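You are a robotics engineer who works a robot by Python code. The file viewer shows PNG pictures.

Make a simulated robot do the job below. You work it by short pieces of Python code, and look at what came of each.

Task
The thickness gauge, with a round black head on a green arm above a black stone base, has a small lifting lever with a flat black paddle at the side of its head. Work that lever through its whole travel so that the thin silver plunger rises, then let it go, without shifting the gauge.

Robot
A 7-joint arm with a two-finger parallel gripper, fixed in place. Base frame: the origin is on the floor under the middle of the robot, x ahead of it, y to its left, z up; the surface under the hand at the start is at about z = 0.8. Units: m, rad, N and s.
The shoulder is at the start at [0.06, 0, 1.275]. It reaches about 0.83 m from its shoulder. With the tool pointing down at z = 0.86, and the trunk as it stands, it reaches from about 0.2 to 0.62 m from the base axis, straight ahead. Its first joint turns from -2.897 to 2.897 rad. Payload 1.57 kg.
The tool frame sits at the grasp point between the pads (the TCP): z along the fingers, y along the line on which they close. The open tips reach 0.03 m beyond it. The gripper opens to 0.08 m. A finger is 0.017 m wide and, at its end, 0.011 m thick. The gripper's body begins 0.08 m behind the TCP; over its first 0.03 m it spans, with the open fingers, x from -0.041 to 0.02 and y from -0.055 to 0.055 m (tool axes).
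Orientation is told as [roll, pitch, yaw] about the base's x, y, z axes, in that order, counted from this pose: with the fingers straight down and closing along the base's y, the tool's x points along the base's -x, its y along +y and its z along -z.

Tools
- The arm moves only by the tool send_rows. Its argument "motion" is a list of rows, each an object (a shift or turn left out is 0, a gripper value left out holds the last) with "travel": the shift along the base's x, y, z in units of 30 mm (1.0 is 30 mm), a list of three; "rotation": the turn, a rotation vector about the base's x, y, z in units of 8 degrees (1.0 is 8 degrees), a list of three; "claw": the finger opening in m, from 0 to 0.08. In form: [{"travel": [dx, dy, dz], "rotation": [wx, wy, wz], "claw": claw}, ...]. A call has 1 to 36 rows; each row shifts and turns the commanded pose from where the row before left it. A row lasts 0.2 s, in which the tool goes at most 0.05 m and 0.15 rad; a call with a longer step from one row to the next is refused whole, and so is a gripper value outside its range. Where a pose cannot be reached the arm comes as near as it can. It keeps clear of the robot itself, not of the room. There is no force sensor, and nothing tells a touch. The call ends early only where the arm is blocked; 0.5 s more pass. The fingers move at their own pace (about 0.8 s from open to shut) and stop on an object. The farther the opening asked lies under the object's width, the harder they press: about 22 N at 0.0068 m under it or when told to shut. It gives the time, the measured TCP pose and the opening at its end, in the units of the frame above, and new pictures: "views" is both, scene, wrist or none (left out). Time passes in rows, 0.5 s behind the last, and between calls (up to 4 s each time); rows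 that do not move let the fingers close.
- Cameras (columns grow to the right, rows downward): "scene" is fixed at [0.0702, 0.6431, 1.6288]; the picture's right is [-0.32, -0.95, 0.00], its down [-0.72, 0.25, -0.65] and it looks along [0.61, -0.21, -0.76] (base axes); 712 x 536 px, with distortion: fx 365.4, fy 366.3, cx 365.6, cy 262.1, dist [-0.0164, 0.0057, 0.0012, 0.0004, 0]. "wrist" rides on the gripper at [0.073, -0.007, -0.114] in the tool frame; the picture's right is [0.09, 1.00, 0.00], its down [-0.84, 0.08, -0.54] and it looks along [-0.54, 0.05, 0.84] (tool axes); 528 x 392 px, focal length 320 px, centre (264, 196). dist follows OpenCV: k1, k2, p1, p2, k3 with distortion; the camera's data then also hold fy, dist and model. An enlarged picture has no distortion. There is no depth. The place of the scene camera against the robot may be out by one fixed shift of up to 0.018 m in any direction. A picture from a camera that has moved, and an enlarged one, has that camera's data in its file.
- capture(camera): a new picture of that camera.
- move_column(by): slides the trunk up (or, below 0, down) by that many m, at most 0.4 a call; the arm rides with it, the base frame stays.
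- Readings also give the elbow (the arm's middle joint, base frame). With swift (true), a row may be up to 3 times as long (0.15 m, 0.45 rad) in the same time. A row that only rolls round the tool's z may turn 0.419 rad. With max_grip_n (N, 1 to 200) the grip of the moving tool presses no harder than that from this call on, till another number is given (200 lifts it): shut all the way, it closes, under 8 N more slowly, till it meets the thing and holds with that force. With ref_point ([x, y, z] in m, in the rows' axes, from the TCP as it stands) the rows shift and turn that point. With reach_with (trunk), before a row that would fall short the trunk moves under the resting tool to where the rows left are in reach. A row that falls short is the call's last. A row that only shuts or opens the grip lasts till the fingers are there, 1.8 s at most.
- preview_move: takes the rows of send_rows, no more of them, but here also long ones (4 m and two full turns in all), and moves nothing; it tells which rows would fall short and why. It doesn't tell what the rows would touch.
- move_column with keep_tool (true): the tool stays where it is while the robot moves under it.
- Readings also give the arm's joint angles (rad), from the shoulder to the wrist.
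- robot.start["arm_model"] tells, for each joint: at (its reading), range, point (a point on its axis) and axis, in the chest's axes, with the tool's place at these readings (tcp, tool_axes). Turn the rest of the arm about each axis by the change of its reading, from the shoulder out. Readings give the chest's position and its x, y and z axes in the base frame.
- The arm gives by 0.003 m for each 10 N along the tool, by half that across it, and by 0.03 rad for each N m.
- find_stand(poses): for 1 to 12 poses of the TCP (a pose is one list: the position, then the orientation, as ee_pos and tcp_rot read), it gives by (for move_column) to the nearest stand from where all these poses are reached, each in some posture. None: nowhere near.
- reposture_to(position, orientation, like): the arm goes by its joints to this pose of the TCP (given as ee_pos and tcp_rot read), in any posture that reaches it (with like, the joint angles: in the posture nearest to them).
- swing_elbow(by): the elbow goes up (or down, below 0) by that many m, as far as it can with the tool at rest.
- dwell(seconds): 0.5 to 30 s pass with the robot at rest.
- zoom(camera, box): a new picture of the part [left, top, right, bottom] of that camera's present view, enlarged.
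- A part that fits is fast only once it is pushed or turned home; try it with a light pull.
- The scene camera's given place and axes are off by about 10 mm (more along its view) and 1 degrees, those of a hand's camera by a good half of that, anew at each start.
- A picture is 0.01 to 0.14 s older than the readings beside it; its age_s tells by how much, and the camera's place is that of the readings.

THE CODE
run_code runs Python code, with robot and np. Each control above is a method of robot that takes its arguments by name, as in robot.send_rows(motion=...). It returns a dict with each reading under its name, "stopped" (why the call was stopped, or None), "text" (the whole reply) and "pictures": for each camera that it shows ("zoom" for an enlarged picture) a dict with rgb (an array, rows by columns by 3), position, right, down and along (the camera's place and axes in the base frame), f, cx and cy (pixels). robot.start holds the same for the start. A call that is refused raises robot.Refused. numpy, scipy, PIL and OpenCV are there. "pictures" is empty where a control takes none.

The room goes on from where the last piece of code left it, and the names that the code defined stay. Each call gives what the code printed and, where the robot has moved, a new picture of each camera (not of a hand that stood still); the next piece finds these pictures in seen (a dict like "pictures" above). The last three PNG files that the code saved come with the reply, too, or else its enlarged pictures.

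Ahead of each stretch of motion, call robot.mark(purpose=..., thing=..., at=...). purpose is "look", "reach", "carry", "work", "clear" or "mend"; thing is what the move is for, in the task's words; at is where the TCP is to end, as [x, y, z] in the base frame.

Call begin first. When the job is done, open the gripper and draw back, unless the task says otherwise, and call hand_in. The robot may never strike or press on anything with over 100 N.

Request:
begin()

```text
The code runs in /workdir/runs/start0.
time: 0.0
ee_pos: [0.3865, 0.2443, 1.1441]
tcp_rot: [0.0, 0.0, 0.001]
finger_gap: 0.08
joint angles: [-1.471, 1.422, 1.154, 1.81, -1.517, -2.011, -0.295]
elbow: [0.1167, 0.2917, 1.2446]
trunk travel left (down, up): [-0.65, 0.34]
chest position: [0.0001, -0.0007, 1.275]
chest axes: [[1.0, 0.0004, 0.0], [-0.0004, 1.0, 0.0], [0.0, 0.0, 1.0]]
at 0 s; pictures: scene, wrist
```

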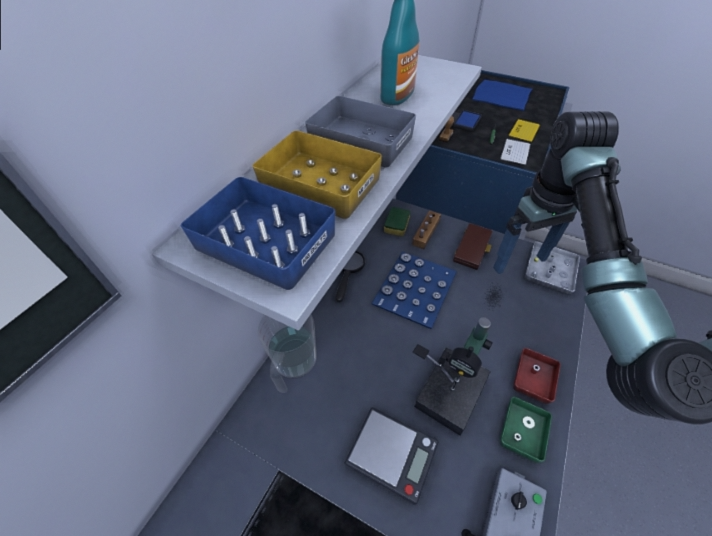

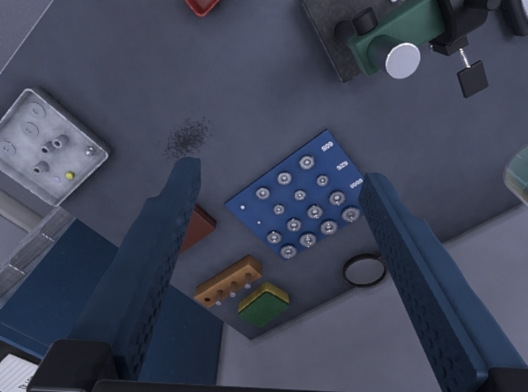

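```python
s=robot.start
for k,v in s.items():
    if k not in('pictures',): print(k, v)
for c,p in s['pictures'].items():
    print(c,{k:v for k,v in p.items() if k!='rgb'})
z1=robot.zoom(camera='scene',box=[400,305,520,435])
z2=robot.zoom(camera='wrist',box=[368,0,528,120])
for z in(z1,z2):
    p=z['pictures']['zoom'];print({k:v for k,v in p.items() if k!='rgb'},p['rgb'].shape)
```

```text
stopped None
text time: 0.0
ee_pos: [0.3865, 0.2443, 1.1441]
tcp_rot: [0.0, 0.0, 0.001]
finger_gap: 0.08
joint angles: [-1.471, 1.422, 1.154, 1.81, -1.517, -2.011, -0.295]
elbow: [0.1167, 0.2917, 1.2446]
trunk travel left (down, up): [-0.65, 0.34]
chest position: [0.0001, -0.0007, 1.275]
chest axes: [[1.0, 0.0004, 0.0], [-0.0004, 1.0, 0.0], [0.0, 0.0, 1.0]]
time 0.0
ee_pos [0.3865, 0.2443, 1.1441]
tcp_rot [0.0, 0.0, 0.001]
finger_gap 0.08
joint angles [-1.471, 1.422, 1.154, 1.81, -1.517, -2.011, -0.295]
elbow [0.1167, 0.2917, 1.2446]
trunk travel left (down, up) [-0.65, 0.34]
chest position [0.0001, -0.0007, 1.275]
chest axes [[1.0, 0.0004, 0.0], [-0.0004, 1.0, 0.0], [0.0, 0.0, 1.0]]
arm_model {'at': [-1.47096, 1.42209, 1.15314, 1.81026, -1.51669, -2.0101, -0.29548], 'range': [[-2.86234, 2.86234], [-1.15192, 2.16421], [-2.56563, 2.56563], [0.03491, 2.56563], [-2.86234, 2.86234], [-2.00713, 2.00713], [-3.00197, 3.00197]], 'point': [[0.06, 0.0, 0.09], [0.06, 0.0, 0.0], [0.0689, 0.0886, -0.0133], [0.1172, 0.2943, -0.0323], [0.2098, 0.2976, 0.007], [0.3865, 0.2438, 0.0937], [0.3865, 0.2438, 0.0237]], 'axis': [[0.0, 0.0, -1.0], [0.995, -0.0996, 0.0], [0.0985, 0.984, -0.1482], [0.3901, -0.1751, -0.904], [0.866, -0.2638, 0.4248], [-0.2913, -0.9566, -0.0002], [-0.0004, 0.0004, -1.0]], 'slides': [False, False, False, False, False, False, False], 'tcp': [0.3864, 0.2439, -0.1313], 'tool_axes':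 [[-1.0, 0.0, 0.0004], [0.0, 1.0, 0.0004], [-0.0004, 0.0004, -1.0]]}
scene {'position': array([0.0702, 0.6431, 1.6288]), 'right': array([-0.3234, -0.9463,  0.    ]), 'down': array([-0.7219,  0.2467, -0.6465]), 'along': array([ 0.6118, -0.2091, -0.7629]), 'f': 365.4, 'cx': 365.6, 'cy': 262.1, 'fy': 366.3, 'dist': array([-0.0164,  0.0057,  0.0012,  0.0004,  0.    ]), 'model': 'radial', 'age_s': 0.045}
wrist {'position': array([0.3135, 0.2363, 1.2584]), 'right': array([-9.120e-02,  9.958e-01, -2.000e-04]), 'down': array([0.8365, 0.0767, 0.5426]), 'along': array([ 0.5404,  0.0492, -0.84  ]), 'f': 320.5, 'cx': 264.0, 'cy': 196.0, 'age_s': 0.047}
{'position': array([0.0702, 0.6431, 1.6288]), 'right': array([-0.3234, -0.9463,  0.    ]), 'down': array([-0.7219,  0.2467, -0.6465]), 'along': array([ 0.6118, -0.2091, -0.7629]), 'f': 1511.4, 'cx': -35.9, 'cy': -177.1, 'age_s': 0.045} (539, 712, 3)
{'position': array([0.3135, 0.2363, 1.2584]), 'right': array([-9.120e-02,  9.958e-01, -2.000e-04]), 'down': array([0.8365, 0.0767, 0.5426]), 'along': array([ 0.5404,  0.0492, -0.84  ]), 'f': 1047.1, 'cx': -334.4, 'cy': 640.3, 'age_s': 0.047} (392, 528, 3)
at 0 s; pictures: 002_zoom.png, 003_zoom.png
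```

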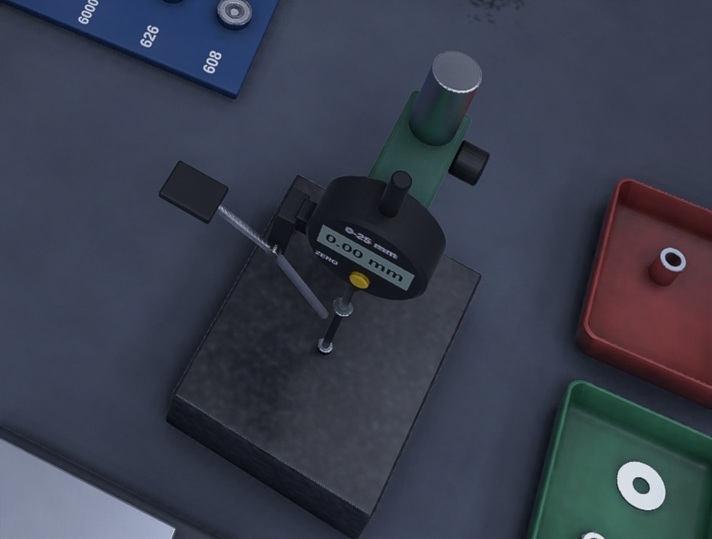

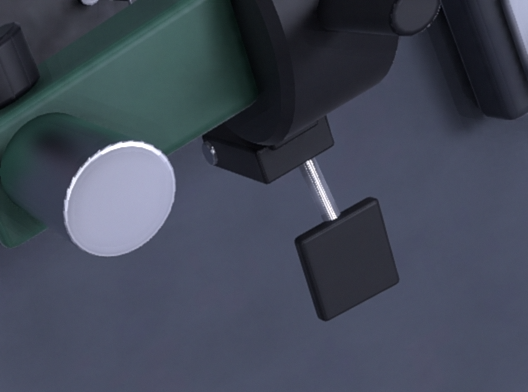

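```python
Z={}
def zm(name,cam,box):
    z=robot.zoom(camera=cam,box=box)['pictures']['zoom']; Z[name]=z
    print(name,{k:v for k,v in z.items() if k in('f','cx','cy')},z['rgb'].shape); return z
Z['s1']=z1['pictures']['zoom'];Z['w1']=z2['pictures']['zoom']
zm('s2','scene',[408,335,488,395]);
zm('w2','wrist',[415,10,525,100]);
zm('w3','wrist',[290,0,528,175]);
```

```text
s2 {'f': 3240.0, 'cx': -375.7, 'cy': -641.6} (539, 712, 3)
w2 {'f': 1396.1, 'cx': -621.9, 'cy': 810.1} (392, 528, 3)
w3 {'f': 711.1, 'cx': -57.7, 'cy': 434.8} (392, 528, 3)
at 0 s; pictures: 004_zoom.png, 005_zoom.png, 006_zoom.png
```

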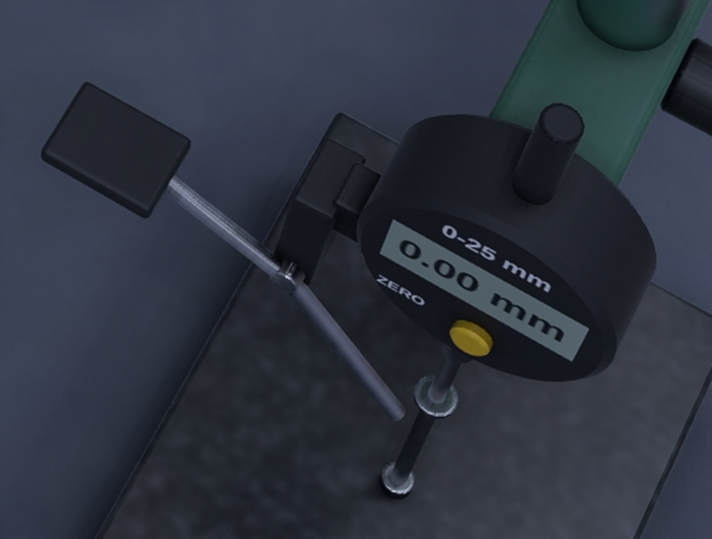

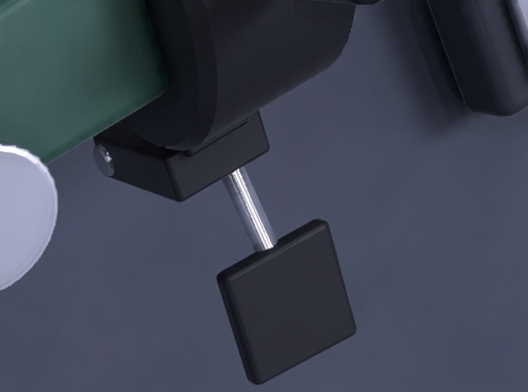

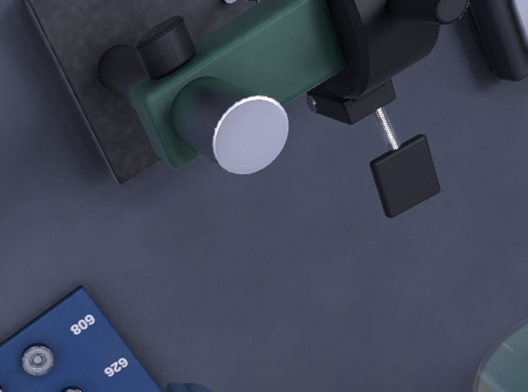

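```python
import cv2
def ray(p,u,v):
    x=(u-p['cx'])/p['f']; y=(v-p['cy'])/p.get('fy',p['f'])
    if 'dist' in p and p['dist'] is not None:
        K=np.array([[p['f'],0,p['cx']],[0,p.get('fy',p['f']),p['cy']],[0,0,1.]])
        x,y=cv2.undistortPoints(np.array([[[u,v]]],float),K,np.array(p['dist']))[0,0]
    d=np.array(p['along'])+x*np.array(p['right'])+y*np.array(p['down'])
    return np.array(p['position']),d/np.linalg.norm(d)
def tri(*obs):
    A=np.zeros((3,3));b=np.zeros(3);R=[]
    for p,u,v in obs:
        o,d=ray(p,u,v);M=np.eye(3)-np.outer(d,d);A+=M;b+=M@o;R.append((o,M))
    X=np.linalg.solve(A,b)
    return X,[round(float(np.linalg.norm(M@(X-o))),4) for o,M in R]
def proj(p,X):
    d=np.array(X)-p['position'];z=d@p['along']
    return np.array([p['cx']+p['f']*(d@p['right'])/z,p['cy']+p.get('fy',p['f'])*(d@p['down'])/z])
def onz(p,u,v,z):
    o,d=ray(p,u,v);return o+d*(z-o[2])/d[2]
np.set_printoptions(precision=4,suppress=True)
P={}
for n,a,b in [('in_back',(191,142),(219,276)),('in_front',(149,214),(325,220)),('out_back',(87,83),(254,385)),('out_front',(42,153),(357,332))]:
    P[n],e=tri((Z['s2'],*a),(Z['w2'],*b));print(n,P[n],e)
print('coltop',tri((Z['s1'],457,72),(Z['w1'],120,199)))
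print('cap',tri((Z['s1'],401,180),(Z['w1'],415,12)))
print('blue corner',tri((Z['s1'],236,96),(Z['w3'],81,287)))
print('base corner',tri((Z['s1'],299,176),(Z['w3'],121,183)))
print('brg',tri((Z['s1'],234,11),(Z['w3'],37,359)))
print('bracket top front out',tri((Z['s2'],297,200),(Z['w2'],269,148)))
print('bracket top back out',tri((Z['s2'],327,140),(Z['w2'],180,199)))
```

```text
in_back [0.3555 0.4132 0.955 ] [0.0061, 0.0061]
in_front [0.3429 0.4298 0.9551] [0.0063, 0.0063]
out_back [0.3762 0.4294 0.956 ] [0.006, 0.006]
out_front [0.3636 0.4462 0.9559] [0.006, 0.006]
coltop (array([0.337 , 0.3236, 1.0446]), [0.0064, 0.0064])
cap (array([0.3022, 0.37  , 1.0357]), [0.0068, 0.0068])
blue corner (array([0.4643, 0.3377, 0.8258]), [0.0072, 0.0072])
base corner (array([0.3919, 0.3395, 0.8572]), [0.0078, 0.0078])
brg (array([0.5126, 0.3166, 0.8376]), [0.0061, 0.0061])
bracket top front out (array([0.3295, 0.4031, 0.9709]), [0.0068, 0.0068])
bracket top back out (array([0.3399, 0.3903, 0.971 ]), [0.0064, 0.0064])
at 0 s; pictures: none, as the robot has not moved
```

```python
S0=s['pictures']['scene'];W0=s['pictures']['wrist']
C=np.mean(list(P.values()),0);print('C',C)
out=(P['out_back']+P['out_front']-P['in_back']-P['in_front']);out[2]=0;out/=np.linalg.norm(out)
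fr=np.array([-out[1],out[0],0]);print(out,np.degrees(np.arctan2(out[1],out[0])))
def onplane(p,u,v,X,n):
    o,d=ray(p,u,v);return o+d*((X-o)@n)/(d@n)
Cs=onz(Z['s2'],117,148,C[2]);print(Cs)
for n,uv in [('pivot',(288,275)),('tip',(400,415)),('rodend',(172,183)),('collar',(436,397)),('foot',(397,479)),('cap',(562,123))]:
    X=onplane(Z['s2'],*uv,Cs,fr);print(n,X,(X-Cs)@out,X[2]-Cs[2])
for uv in[(215,430),(265,365),(140,532)]:print('wall',onz(S0,*uv,0.8))
for uv in[(252,338),(420,245),(528,200)]:print('wall w',onz(W0,*uv,0.8))
for z in(1.1,1.15,1.2,1.25):print(z,onz(S0,153,252,z),onz(S0,298,322,z),onz(S0,481,67,z))
for uv in[(168,415),(360,536),(480,275),(299,176)]:print('base',onz(Z['s1'],*uv,0.845))
zm('hand','scene',[470,100,660,290])
print(robot.preview_move(motion=[{'travel':[(0.36-0.3865)/.03,(0.43-0.2443)/.03,-0.05/.03],'rotation':[0,0,-52/8]},{'travel':[0,0,-0.06/.03]},{'travel':[0,0,-0.1/.03]}])['text'])
```

```text
C [0.3596 0.4296 0.9555]
[0.785  0.6195 0.    ] 38.27850409363851
[0.3531 0.4289 0.9555]
pivot [0.318  0.4012 0.9421] -0.04463412598140103 -0.01339946031416972
tip [0.2914 0.3802 0.9082] -0.0784986691883084 -0.04730007929389801
rodend [0.342  0.4201 0.9537] -0.014068565562046758 -0.0018206117033816582
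collar [0.2873 0.3769 0.9254] -0.0838188208288296 -0.030107622682834956
foot [0.2873 0.3769 0.8774] -0.08381665754264013 -0.07806168132324587
cap [0.2878 0.3774 1.0561] -0.08311721865246273 0.10058241456255324
wall [0.3935 0.8748 0.8   ]
wall [0.5071 0.7496 0.8   ]
wall [0.2552 1.0192 0.8   ]
wall w [1.0126 0.2714 0.8   ]
wall w [0.6912 0.5666 0.8   ]
wall w [0.5752 0.7151 0.8   ]
1.1 [0.6534 0.8829 1.1   ] [0.4072 0.647  1.1   ] [ 1.2097 -0.1732  1.1   ]
1.15 [0.5983 0.8602 1.15  ] [0.3753 0.6467 1.15  ] [ 1.102 -0.096  1.15 ]
1.2 [0.5431 0.8376 1.2   ] [0.3435 0.6463 1.2   ] [ 0.9942 -0.0188  1.2   ]
1.25 [0.488  0.8149 1.25  ] [0.3116 0.6459 1.25  ] [0.8865 0.0583 1.25  ]
base [0.2903 0.4579 0.845 ]
base [0.2071 0.3931 0.845 ]
base [0.3042 0.2675 0.845 ]
base [0.3888 0.3334 0.845 ]
hand {'f': 1027.6, 'cx': -209.2, 'cy': 460.5} (539, 712, 3)
every row is in reach
at 0 s; pictures: scene, wrist, 007_zoom.png
```

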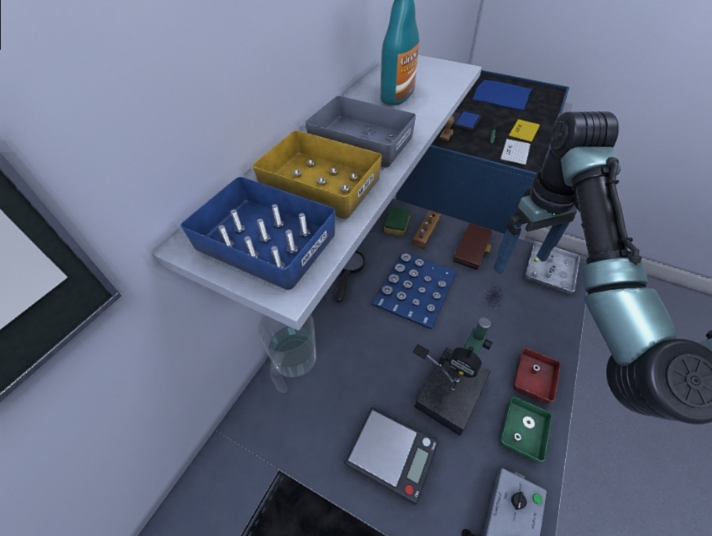

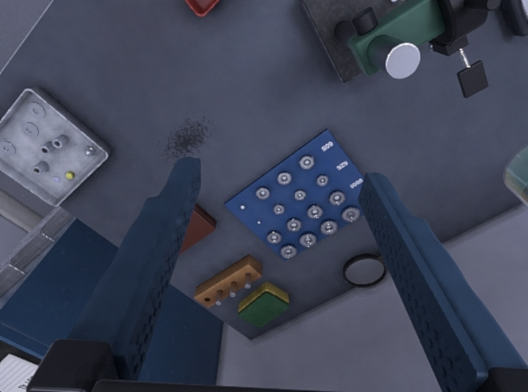

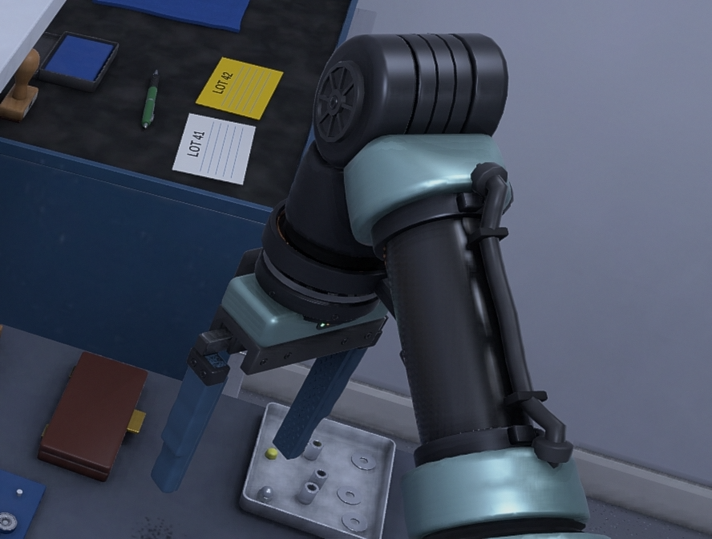

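```python
from scipy.spatial.transform import Rotation as Rot
def rows_from(pts,yaws=None,claw=None):
    R=[]
    for i in range(1,len(pts)):
        r={'travel':((pts[i]-pts[i-1])/0.03).tolist()}
        if yaws is not None:r['rotation']=[0,0,float((yaws[i]-yaws[i-1])/8)]
        if claw is not None:r['claw']=claw
        R.append(r)
    return R
p0=np.array(s['ee_pos']);p3=np.array([0.356,0.427,1.035])
p1=p0+np.array([-0.005,0.10,0]);p2=p3+np.array([0,0,0.09])
N=12;t=np.linspace(0,1,N+1);t=t*t*(3-2*t)
pts=np.array([(1-a)**3*p0+3*(1-a)**2*a*p1+3*(1-a)*a*a*p2+a**3*p3 for a in t])
yaws=-51.8*t
print(pts)
m=rows_from(pts,yaws,0.0)
pv=robot.preview_move(motion=m)['text'];print(pv)
if 'every row is in reach' in pv:
    robot.mark(purpose='reach',thing='lifting lever paddle of the thickness gauge',at=p3.tolist())
    r1=robot.send_rows(motion=m,views='both');print(r1['text']);cmd=p3.copy()
```

```text
[[0.3865 0.2443 1.1441]
 [0.3862 0.2502 1.1441]
 [0.3851 0.2662 1.1438]
 [0.3828 0.2897 1.1425]
 [0.3793 0.3174 1.1393]
 [0.3746 0.3463 1.1332]
 [0.3694 0.3731 1.1233]
 [0.3644 0.3954 1.1092]
 [0.3603 0.4115 1.0916]
 [0.3577 0.4212 1.0722]
 [0.3564 0.4257 1.0539]
 [0.356  0.4269 1.0402]
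 [0.356  0.427  1.035 ]]
every row is in reach
time: 2.8
ee_pos: [0.3561, 0.4256, 1.0337]
tcp_rot: [-0.003, -0.001, -0.904]
finger_gap: 0.0
joint angles: [-1.597, 1.461, 1.517, 1.264, -1.454, -1.592, 1.241]
elbow: [0.0825, 0.2985, 1.26]
joints allow a turn about the tool's z of: [1.745, -4.189]
trunk travel left (down, up): [-0.65, 0.34]
chest position: [-0.0007, 0.0005, 1.2882]
chest axes: [[1.0, 0.0, 0.0], [0.0, 1.0, 0.0], [0.0, 0.0, 1.0]]
at 3 s; pictures: scene, wrist
```

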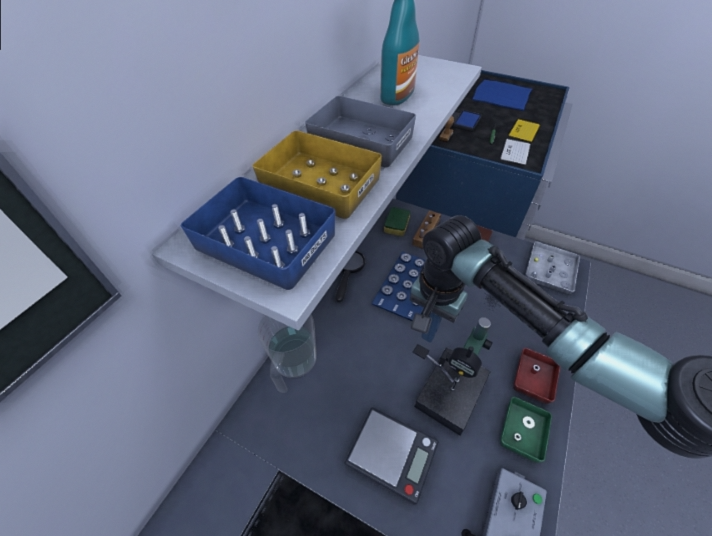

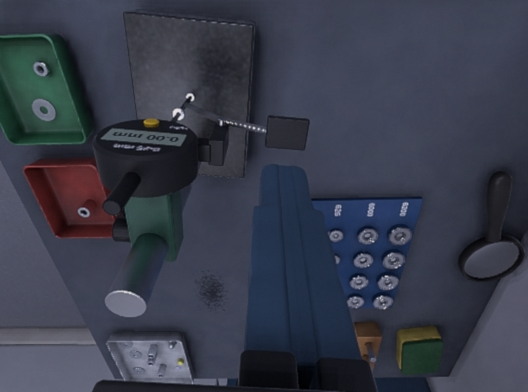

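```python
W1=r1['pictures']['wrist'];S1=r1['pictures']['scene']
zm('w4','wrist',[160,80,320,200]);
zm('s3','scene',[395,300,495,390]);
zm('w5','wrist',[85,0,345,195]);
print({k:v for k,v in Z['w4'].items() if k!='rgb'})
```

```text
w4 {'f': 1047.1, 'cx': 342.4, 'cy': 378.9} (392, 528, 3)
s3 {'f': 2185.8, 'cx': -120.0, 'cy': -226.0} (539, 712, 3)
w5 {'f': 644.3, 'cx': 362.5, 'cy': 394.0} (392, 528, 3)
{'position': array([0.3067, 0.4801, 1.1469]), 'right': array([ 0.726 ,  0.6876, -0.0038]), 'down': array([ 0.5792, -0.6084,  0.5425]), 'along': array([ 0.3708, -0.3961, -0.8401]), 'f': 1047.1, 'cx': 342.4, 'cy': 378.9, 'age_s': 0.046}
at 3 s; pictures: 013_zoom.png, 014_zoom.png, 015_zoom.png
```

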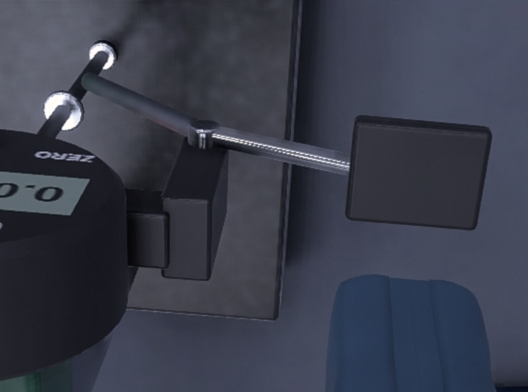

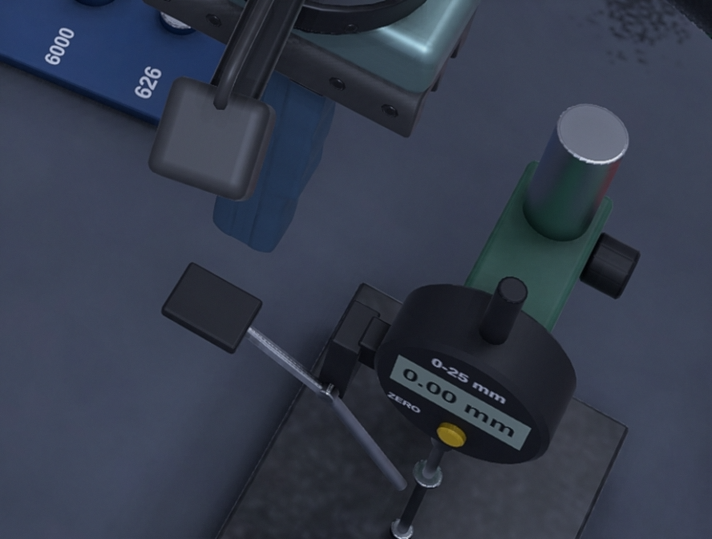

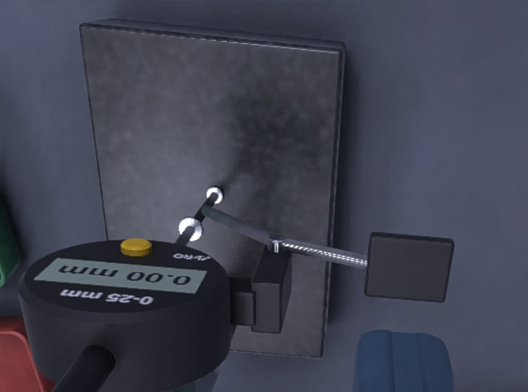

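```python
from PIL import Image
zm('s4','scene',[365,240,465,330]);
zm('w6','wrist',[310,190,430,320]);
im=Image.fromarray(W0['rgb'][120:270,215:385]).resize((850,750),Image.BICUBIC);im.save('w0crop.png')
Image.fromarray(Z['s4']['rgb']).save('s4.png');Image.fromarray(Z['w6']['rgb']).save('w6.png')
```

```text
s4 {'f': 2189.9, 'cx': 59.5, 'cy': 132.6} (539, 712, 3)
w6 {'f': 966.5, 'cx': -55.6, 'cy': 18.1} (392, 528, 3)
at 3 s; pictures: w0crop.png, s4.png, w6.png
```

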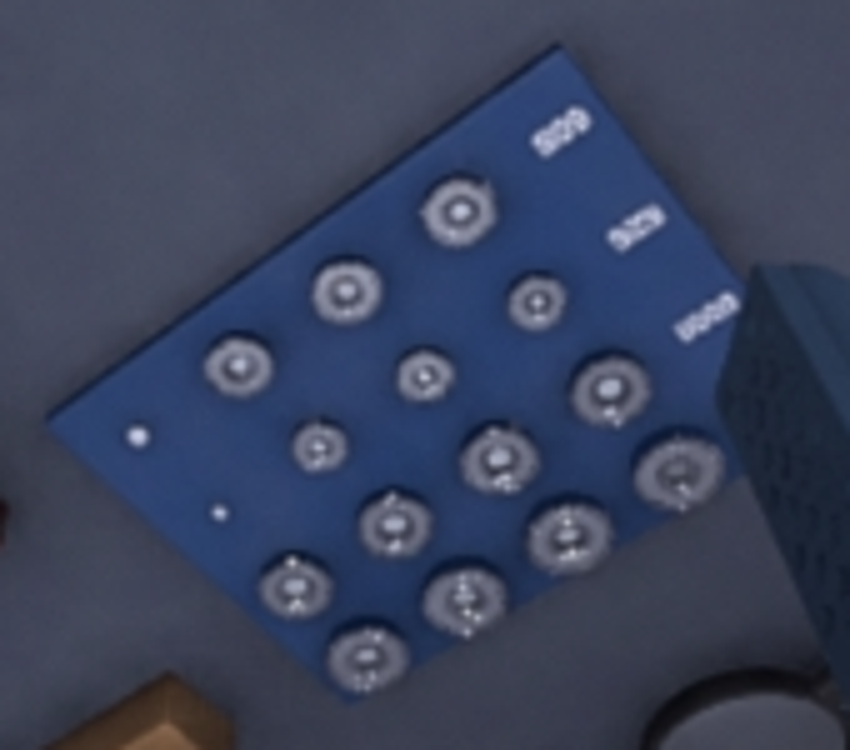

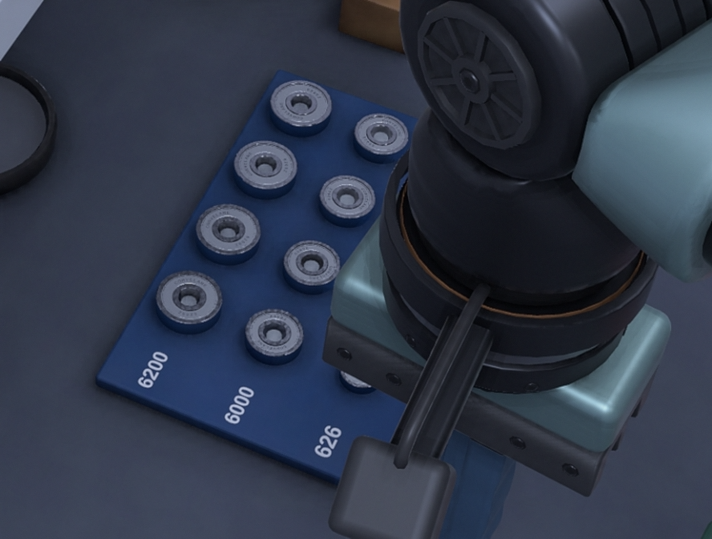

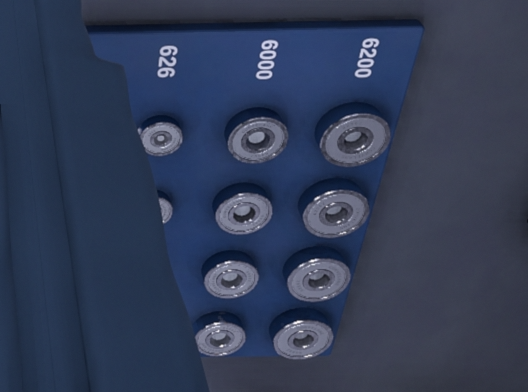

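```python
from scipy.optimize import least_squares
def toolR(rpy): return Rot.from_euler('xyz',rpy).as_matrix()@np.diag([-1.,1,-1])
T={'0':(np.array(s['ee_pos']),toolR(s['tcp_rot'])),'1':(np.array(r1['ee_pos']),toolR(r1['tcp_rot']))}
def c0(u,v):return (215+(u+.5)/5-.5,120+(v+.5)/5-.5)
Z['W0']=W0;Z['W1']=W1;Z['S0']=S0
kind={'s1':'S','s2':'S','s3':'S','s4':'S','S0':'S','w1':'0','w2':'0','w3':'0','W0':'0','w4':'1','w5':'1','w6':'1','W1':'1'}
obs={
'in_back':[('s2',191,142),('w2',219,276),('w4',346,217)],
'in_front':[('s2',149,213),('w2',325,220),('w4',355,121)],
'out_back':[('s2',87,82),('w2',254,385),('w4',476,229)],
'out_front':[('s2',42,152),('w2',357,332),('w4',492,131)],
'coltop':[('s1',457,72),('w1',120,199),('W1',126,302)],
'bluec':[('s1',236,95),('w3',81,287)],
'b608':[('s1',234,11),('w3',37,359)],
'b6200a':[('s4',188,297),('W0',*c0(680,472)),('w6',353,139)],
'b6200b':[('s4',228,229),('W0',*c0(570,538)),('w6',336,212)],
'b6200d':[('s4',301,102),('W0',*c0(367,658)),('w6',302,339)],
'b6000a':[('s4',273,333),('W0',*c0(610,391)),('w6',257,139)],
'b6000c':[('s4',347,198),('W0',*c0(395,526)),('w6',231,278)],
'ball':[('S0',536,260),('W0',69.5,175.5),('W1',180,362)],
'brk_fo':[('s2',297,199),('w2',269,148),('w4',210,199)],
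'brk_bo':[('s2',328,140),('w2',180,199),('w4',208,279)],
'pivot':[('s2',287,277),('w4',203,128)],
'tip':[('s2',399,414),('w4',88,80)],
'collar':[('s2',436,396),('w4',63,111)],
'foot':[('s2',397,478),('w4',102,55)],
'btn':[('s2',470,341),('w5',135,244)],
'baseFO':[('s1',177,396),('w5',342,52)],
'baseFI':[('s1',371,511),('w5',82,28)],
'baseBO':[('s1',299,176),('w3',121,183),('w4',277,319)],
}
names=list(obs)
def cam(key,x):
    p=dict(Z[key]);k=kind[key]
    A=np.array([p['right'],p['down'],p['along']]).T
    if k=='S': dR=Rot.from_rotvec(x[3:6]).as_matrix();dp=x[0:3]
    else:
        Rt=T[k][1];dR=Rot.from_rotvec(Rt@x[9:12]).as_matrix();dp=Rt@x[6:9]
    A=dR@A;p['right'],p['down'],p['along']=A.T;p['position']=p['position']+dp
    return p
# known tool points: (view, pose, tool point, pixel, sigma m)
known=[('w4','1',[0.0075,0,0.029],(410,278),0.0012),('s3','1',[0.0075,0,0.029],(243,241),0.0012),
       ('hand','0',[0.0075,0.0455,0.029],(162,487),0.003)]
kind['hand']='S'
def rres(p,u,v,X):
    o,d=ray(p,u,v);e=X-o;return np.cross(d,e)
def f(x):
    r=[x[0:3]/0.008,x[3:6]/0.012,x[6:9]/0.004,x[9:12]/0.007]
    cs={k:cam(k,x) for k in kind}
    for i,n in enumerate(names):
        X=x[12+3*i:15+3*i]
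        for k,u,v in obs[n]:
            sg=0.0015 if k in('S0','W0','W1') else 0.0006
            r.append(rres(cs[k],u,v,X)/sg)
    for k,ps,tp,uv,sg in known:
        r.append(rres(cs[k],*uv,T[ps][0]+T[ps][1]@np.array(tp))/sg)
    return np.concatenate(r)
x0=np.concatenate([np.zeros(12)]+[tri(*[(Z[k],u,v) for k,u,v in obs[n]])[0] for n in names])
sol=least_squares(f,x0,loss='soft_l1');xs=sol.x
print(xs[:12],sol.cost)
Q={n:xs[12+3*i:15+3*i] for i,n in enumerate(names)}
cov=np.linalg.inv(sol.jac.T@sol.jac);print('sd',np.sqrt(np.diag(cov))[12:15])
for n in names:print(n,Q[n],[round(np.linalg.norm(rres(cam(k,xs),u,v,Q[n]))*1000,1) for k,u,v in obs[n]])
print(sol.fun[-9:])
C=np.mean([Q[n] for n in names[:4]],0)
out=(Q['out_back']+Q['out_front']-Q['in_back']-Q['in_front']);print(out/2);out[2]=0;out/=np.linalg.norm(out);fr=np.array([-out[1],out[0],0])
print('C',C,np.degrees(np.arctan2(out[1],out[0])))
for n in names:print(n,np.round(1000*np.array([(Q[n]-C)@out,(Q[n]-C)@fr,(Q[n]-C)[2]]),1))
e=T['1'][0]-C;print('tcp',e@out,e@fr,e[2])
```

```text
[-0.0036  0.0048 -0.008  -0.0049 -0.0091  0.0061  0.0059 -0.0102  0.0006
  0.0038  0.0029  0.002 ] 12.088384132988367
sd [0.001  0.001  0.0024]
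in_back [0.3571 0.4119 0.9408] [np.float64(0.3), np.float64(0.1), np.float64(0.2)]
in_front [0.3439 0.4287 0.942 ] [np.float64(0.3), np.float64(0.1), np.float64(0.3)]
out_back [0.3787 0.4288 0.9415] [np.float64(0.1), np.float64(0.1), np.float64(0.1)]
out_front [0.3653 0.4459 0.9422] [np.float64(0.1), np.float64(0.2), np.float64(0.3)]
coltop [0.3387 0.3205 1.0304] [np.float64(0.2), np.float64(0.0), np.float64(0.7)]
bluec [0.4729 0.3326 0.8023] [np.float64(0.0), np.float64(0.0)]
b608 [0.5252 0.3104 0.8101] [np.float64(0.2), np.float64(0.2)]
b6200a [0.6159 0.4    0.8124] [np.float64(0.4), np.float64(0.9), np.float64(0.4)]
b6200b [0.647  0.3689 0.8129] [np.float64(0.4), np.float64(0.4), np.float64(0.4)]
b6200d [0.7103 0.3051 0.8126] [np.float64(0.1), np.float64(0.8), np.float64(0.1)]
b6000a [0.586  0.3702 0.8111] [np.float64(0.2), np.float64(0.2), np.float64(0.2)]
b6000c [0.6476 0.3075 0.8121] [np.float64(0.2), np.float64(0.6), np.float64(0.3)]
ball [ 0.5853 -0.0651  0.8047] [np.float64(2.3), np.float64(1.6), np.float64(0.4)]
brk_fo [0.3303 0.4017 0.9577] [np.float64(0.2), np.float64(0.1), np.float64(0.1)]
brk_bo [0.341  0.3883 0.9575] [np.float64(0.2), np.float64(0.0), np.float64(0.2)]
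pivot [0.3237 0.4029 0.9324] [np.float64(0.1), np.float64(0.1)]
tip [0.3012 0.3774 0.8884] [np.float64(0.0), np.float64(0.0)]
collar [0.3011 0.3685 0.8924] [np.float64(0.2), np.float64(0.2)]
foot [0.3009 0.369  0.8447] [np.float64(0.2), np.float64(0.2)]
btn [0.2899 0.3795 0.9543] [np.float64(0.1), np.float64(0.1)]
baseFO [0.3043 0.4513 0.8347] [np.float64(0.7), np.float64(0.8)]
baseFI [0.2204 0.3852 0.8414] [np.float64(0.2), np.float64(0.2)]
baseBO [0.3965 0.3349 0.8375] [np.float64(0.6), np.float64(0.2), np.float64(0.3)]
[-0.3253  0.1502 -0.1792  0.3416 -0.0337  0.1697 -0.26    1.5326 -1.246 ]
[0.0215 0.0171 0.0004]
C [0.3613 0.4288 0.9416] 38.495238864234295
in_back [-13.8 -10.7  -0.8]
in_front [-13.7  10.7   0.4]
out_back [ 13.7 -10.9  -0.1]
out_front [13.8 10.9  0.6]
coltop [-85.  -70.7  88.8]
bluec [  27.5 -144.8 -139.3]
b608 [  54.6 -194.7 -131.5]
b6200a [ 181.4 -181.  -129.2]
b6200b [ 186.3 -224.8 -128.7]
b6200d [ 196.2 -314.1 -129. ]
b6000a [ 139.4 -185.7 -130.5]
b6000c [ 148.6 -273.2 -129.5]
ball [-132.1 -526.  -136.9]
brk_fo [-41.1  -2.   16.1]
brk_bo [-41.1 -19.1  15.9]
pivot [-45.5   3.   -9.2]
tip [-79.   -2.9 -53.2]
collar [-84.6  -9.8 -49.2]
foot [-84.5  -9.2 -96.9]
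btn [-86.6   5.9  12.7]
baseFO [ -30.5   53.1 -106.9]
baseFI [-137.4   53.5 -100.1]
baseBO [ -30.9  -95.4 -104.1]
tcp -0.00603321774957262 0.0006931368893282002 0.09210610180824585
at 3 s; pictures: none, as the robot has not moved
```

```python
cur=np.array(r1['ee_pos'])
tgt=C+0.004*out+np.array([0,0,0.03]);zc=tgt[2]
mid=tgt+np.array([0,0,0.004])
t=np.linspace(0,1,7);t=t*t*(3-2*t)
pts=np.array([np.r_[cur[:2]+(mid[:2]-cur[:2])*min(1,a*1.4),cur[2]+(mid[2]-cur[2])*a] for a in np.array([0,.08,.28,.54,.77,.92,1.0])])
pts=np.vstack([pts,[tgt+[0,0,0.0005],tgt+[0,0,-0.0025],tgt+[0,0,-0.005]]])
print(pts)
robot.mark(purpose='work',thing='lifting lever paddle of the thickness gauge',at=pts[-1].tolist())
r2=robot.send_rows(motion=rows_from(pts));print(r2['text'])
def look(tag):
    a=robot.zoom(camera='scene',box=[405,330,490,395])['pictures']['zoom'];Z['s'+tag]=a
    b=robot.zoom(camera='wrist',box=[20,40,350,285])['pictures']['zoom'];Z['w'+tag]=b
look('p1')
```

```text
[[0.3561 0.4256 1.0337]
 [0.357  0.4262 1.0291]
 [0.3593 0.4278 1.0174]
 [0.3624 0.4299 1.0023]
 [0.3644 0.4313 0.989 ]
 [0.3644 0.4313 0.9802]
 [0.3644 0.4313 0.9756]
 [0.3644 0.4313 0.9721]
 [0.3644 0.4313 0.9691]
 [0.3644 0.4313 0.9666]]
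time: 5.0
ee_pos: [0.3667, 0.4334, 0.9682]
tcp_rot: [0.002, -0.001, -0.905]
finger_gap: 0.0
joint angles: [-1.539, 1.353, 1.559, 1.141, -1.367, -1.491, 1.293]
elbow: [0.1005, 0.2932, 1.2244]
joints allow a turn about the tool's z of: [1.571, -4.363]
trunk travel left (down, up): [-0.663, 0.327]
chest position: [-0.0006, 0.0005, 1.2882]
chest axes: [[1.0, 0.0, -0.0001], [0.0, 1.0, 0.0], [0.0001, 0.0, 1.0]]
at 5 s; pictures: scene, wrist, 019_zoom.png, 020_zoom.png
```

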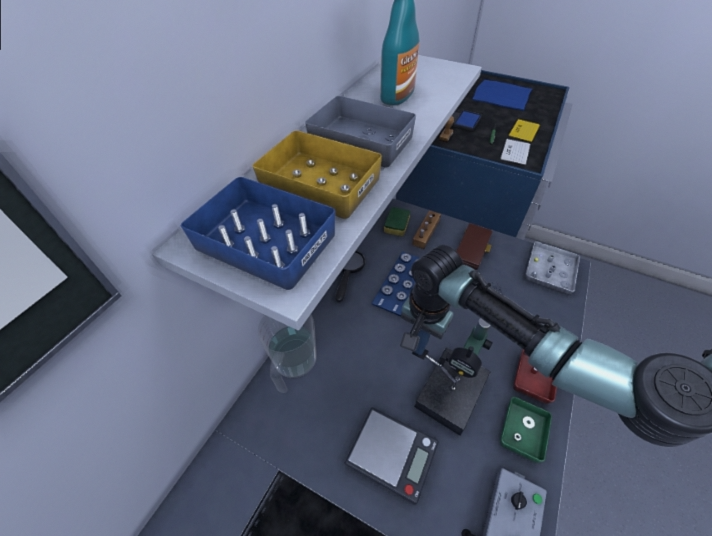

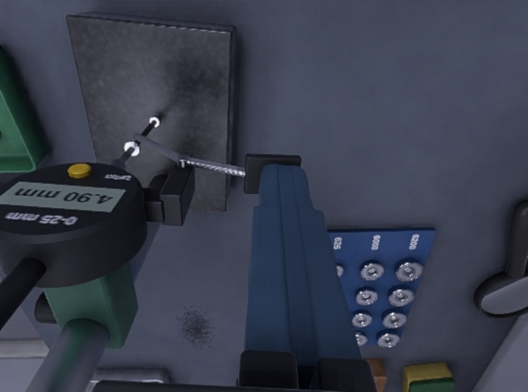

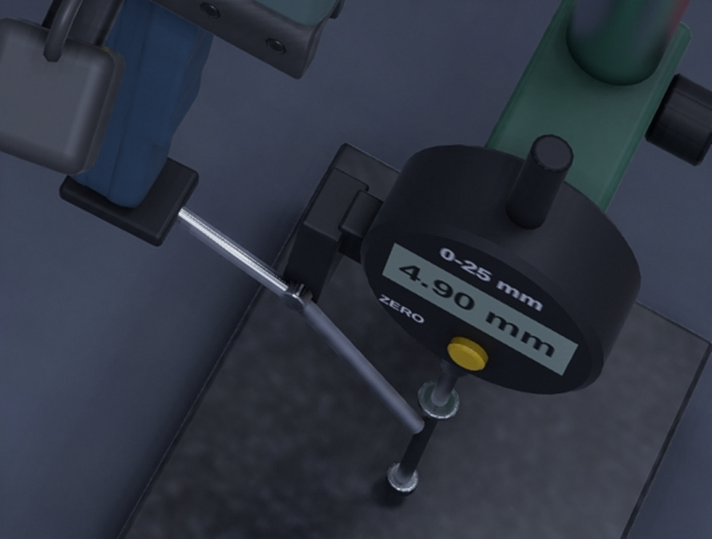

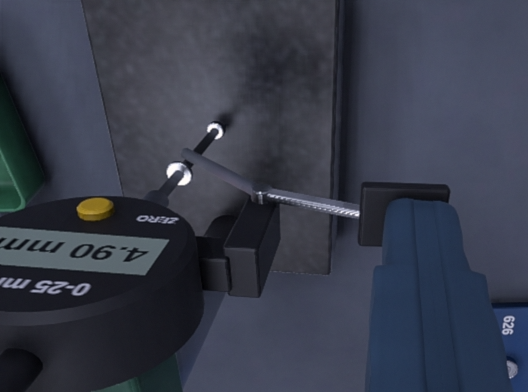

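```python
def press(dz,dout=0,tag='x'):
    global last
    d=np.array([0,0,-dz])+dout*out
    robot.mark(purpose='work',thing='lifting lever paddle of the thickness gauge',at=(np.array(last['ee_pos'])+d).tolist())
    last=robot.send_rows(motion=[{'travel':(d/2/0.03).tolist()}]*2)
    print(last['stopped'],last['time'],last['ee_pos'],last['tcp_rot']);look(tag)
last=r2
press(0.004,0,'p2')
```

```text
None 5.7 [0.3658, 0.4326, 0.9655] [0.002, -0.002, -0.905]
at 6 s; pictures: scene, wrist, 023_zoom.png, 024_zoom.png
```

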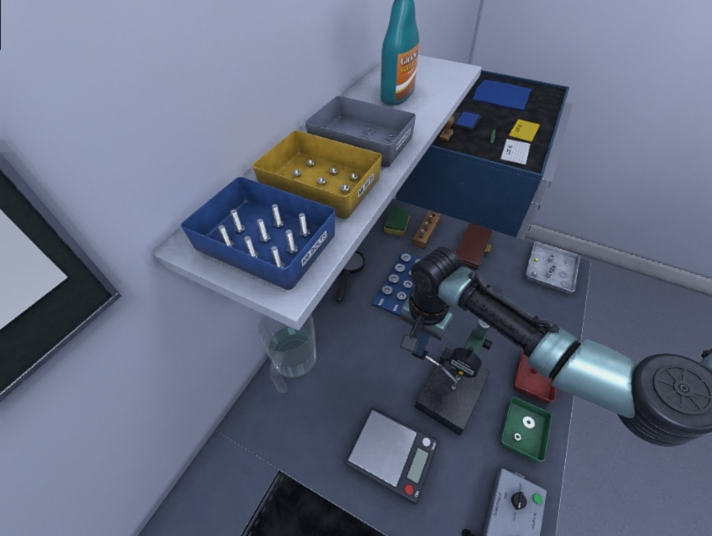

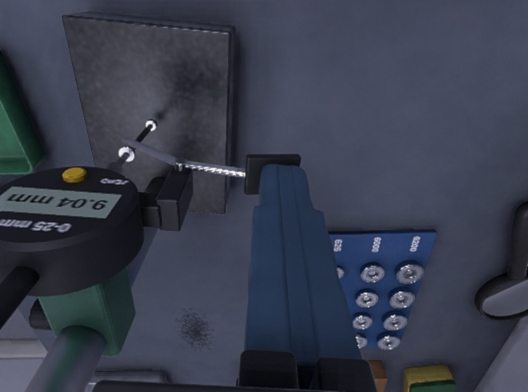

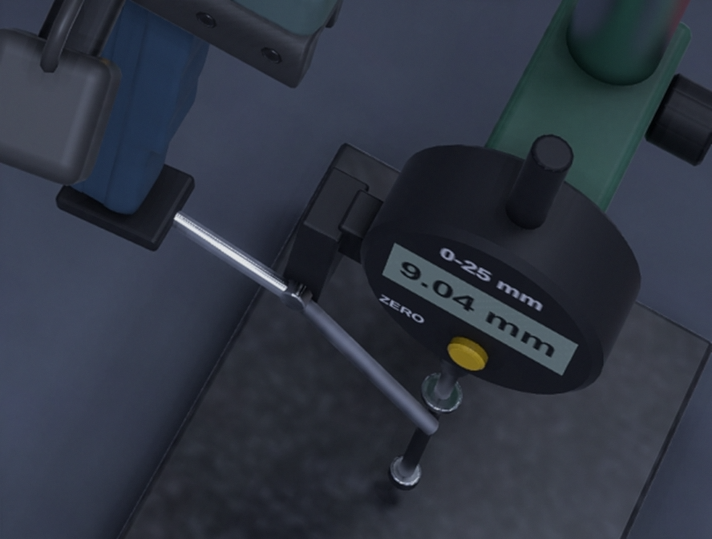

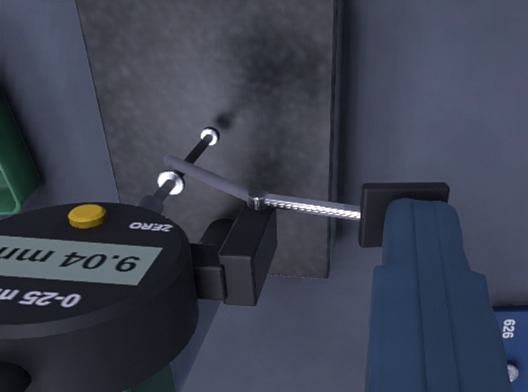

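```python
press(0.004,0,'p3')
```

```text
None 6.4 [0.3651, 0.4333, 0.9597] [0.003, -0.002, -0.905]
at 6 s; pictures: scene, wrist, 027_zoom.png, 028_zoom.png
```

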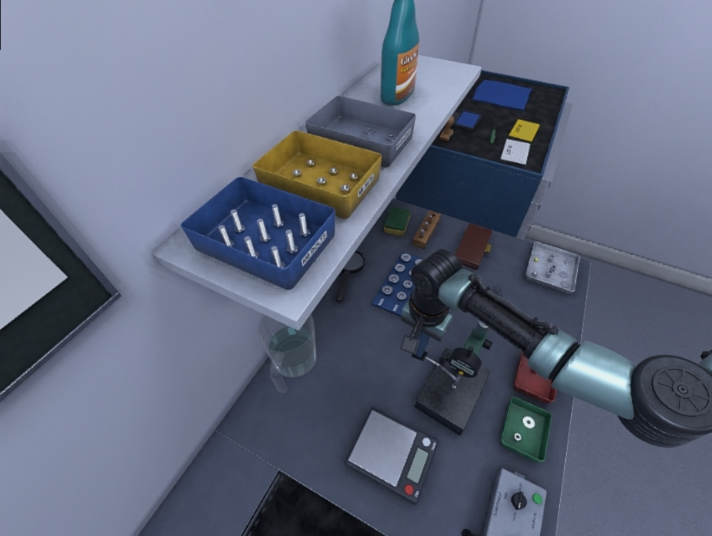

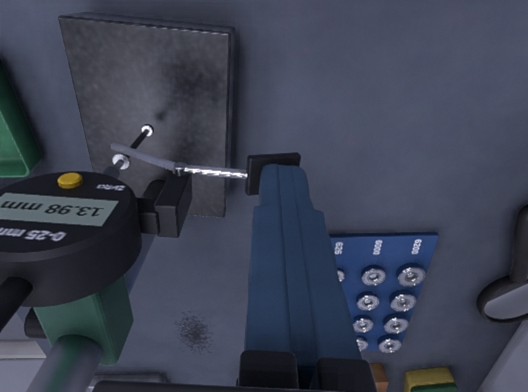

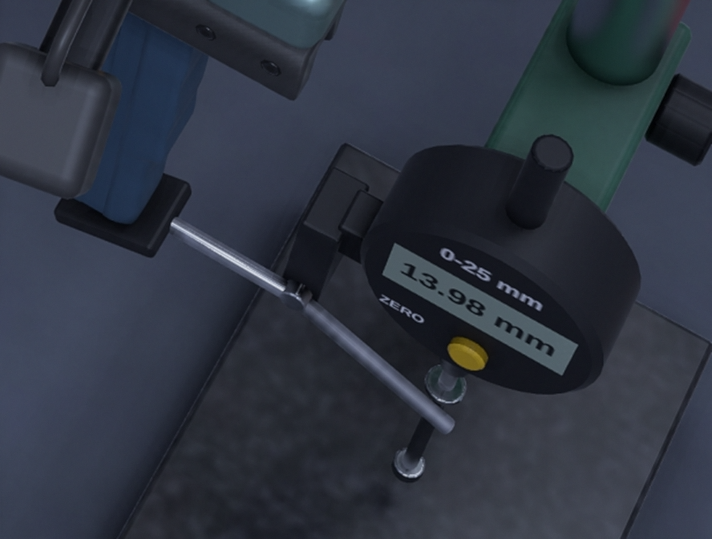

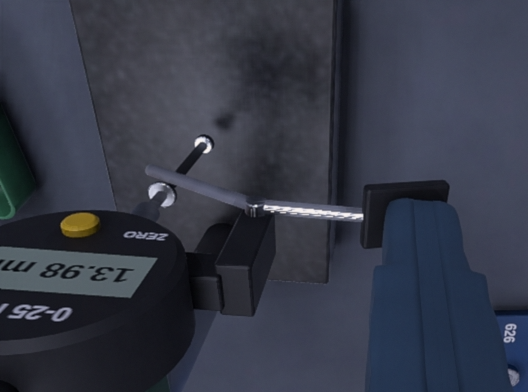

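```python
press(0.004,0,'p4')
```

```text
None 7.1 [0.3651, 0.4337, 0.9558] [0.003, -0.002, -0.905]
at 7 s; pictures: scene, wrist, 031_zoom.png, 032_zoom.png
```

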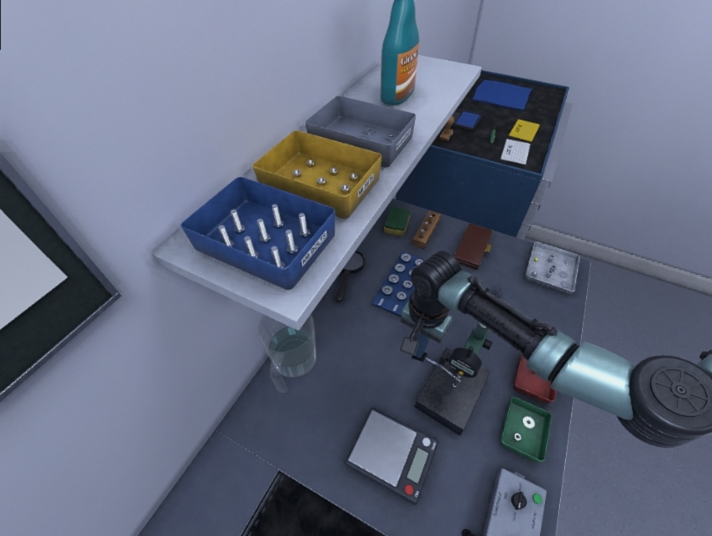

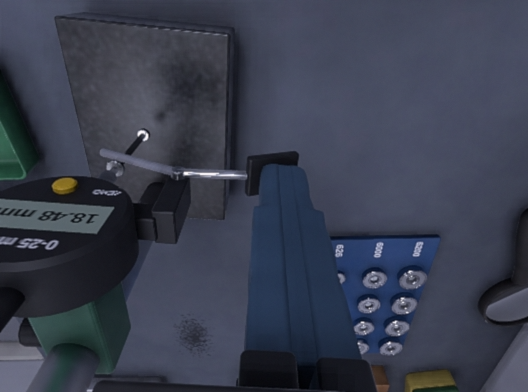

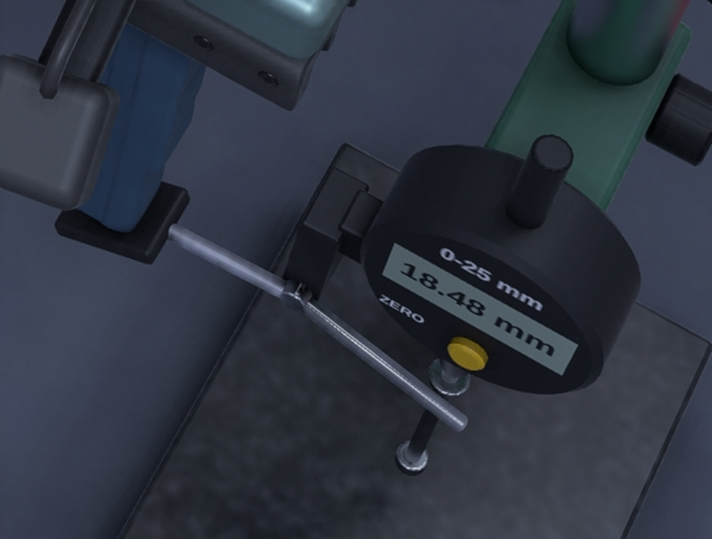

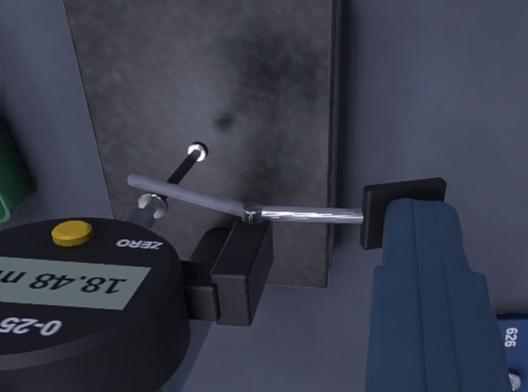

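```python
press(0.0035,-0.0003,'p5')
```

```text
None 7.8 [0.3643, 0.4334, 0.9511] [0.002, -0.001, -0.905]
at 8 s; pictures: scene, wrist, 035_zoom.png, 036_zoom.png
```

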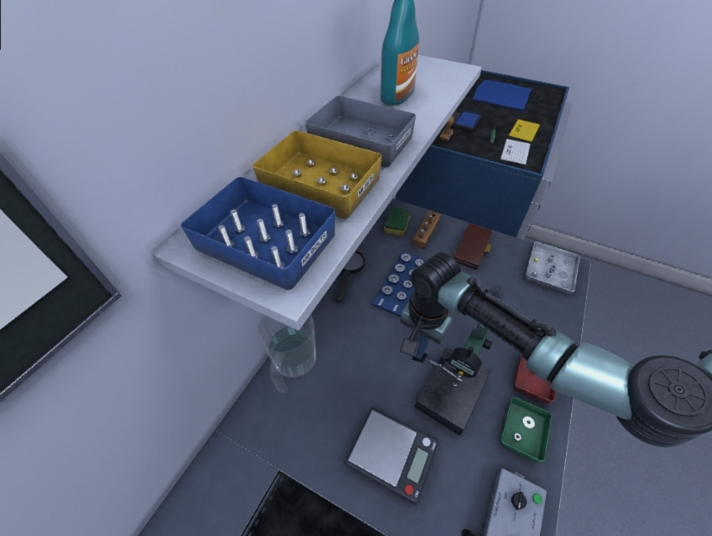

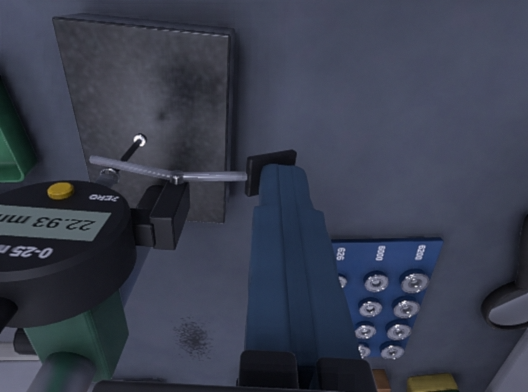

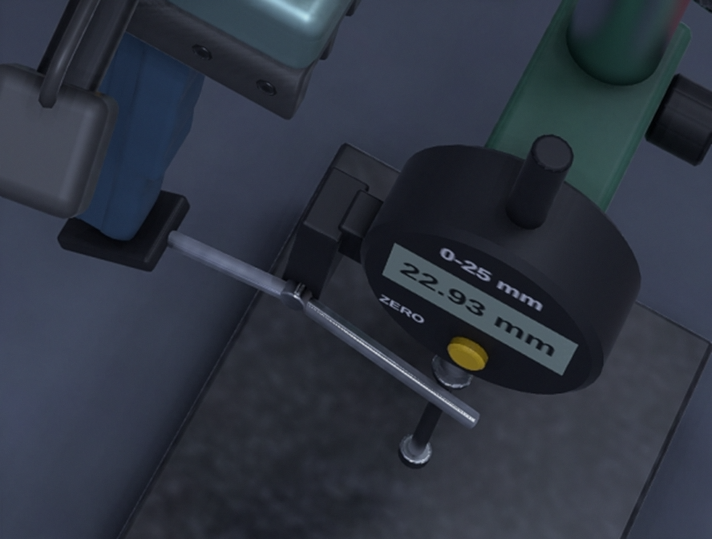

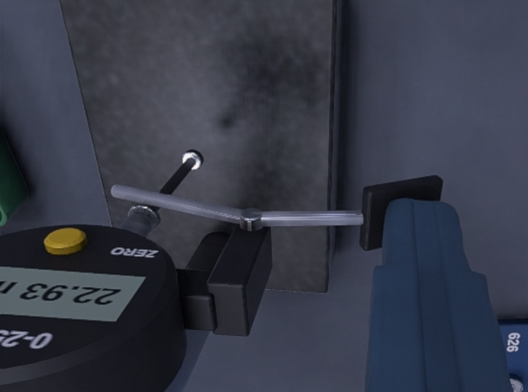

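```python
press(0.003,-0.0003,'p6')
```

```text
None 8.5 [0.364, 0.4332, 0.9506] [0.005, 0.003, -0.904]
at 8 s; pictures: scene, wrist, 039_zoom.png, 040_zoom.png
```

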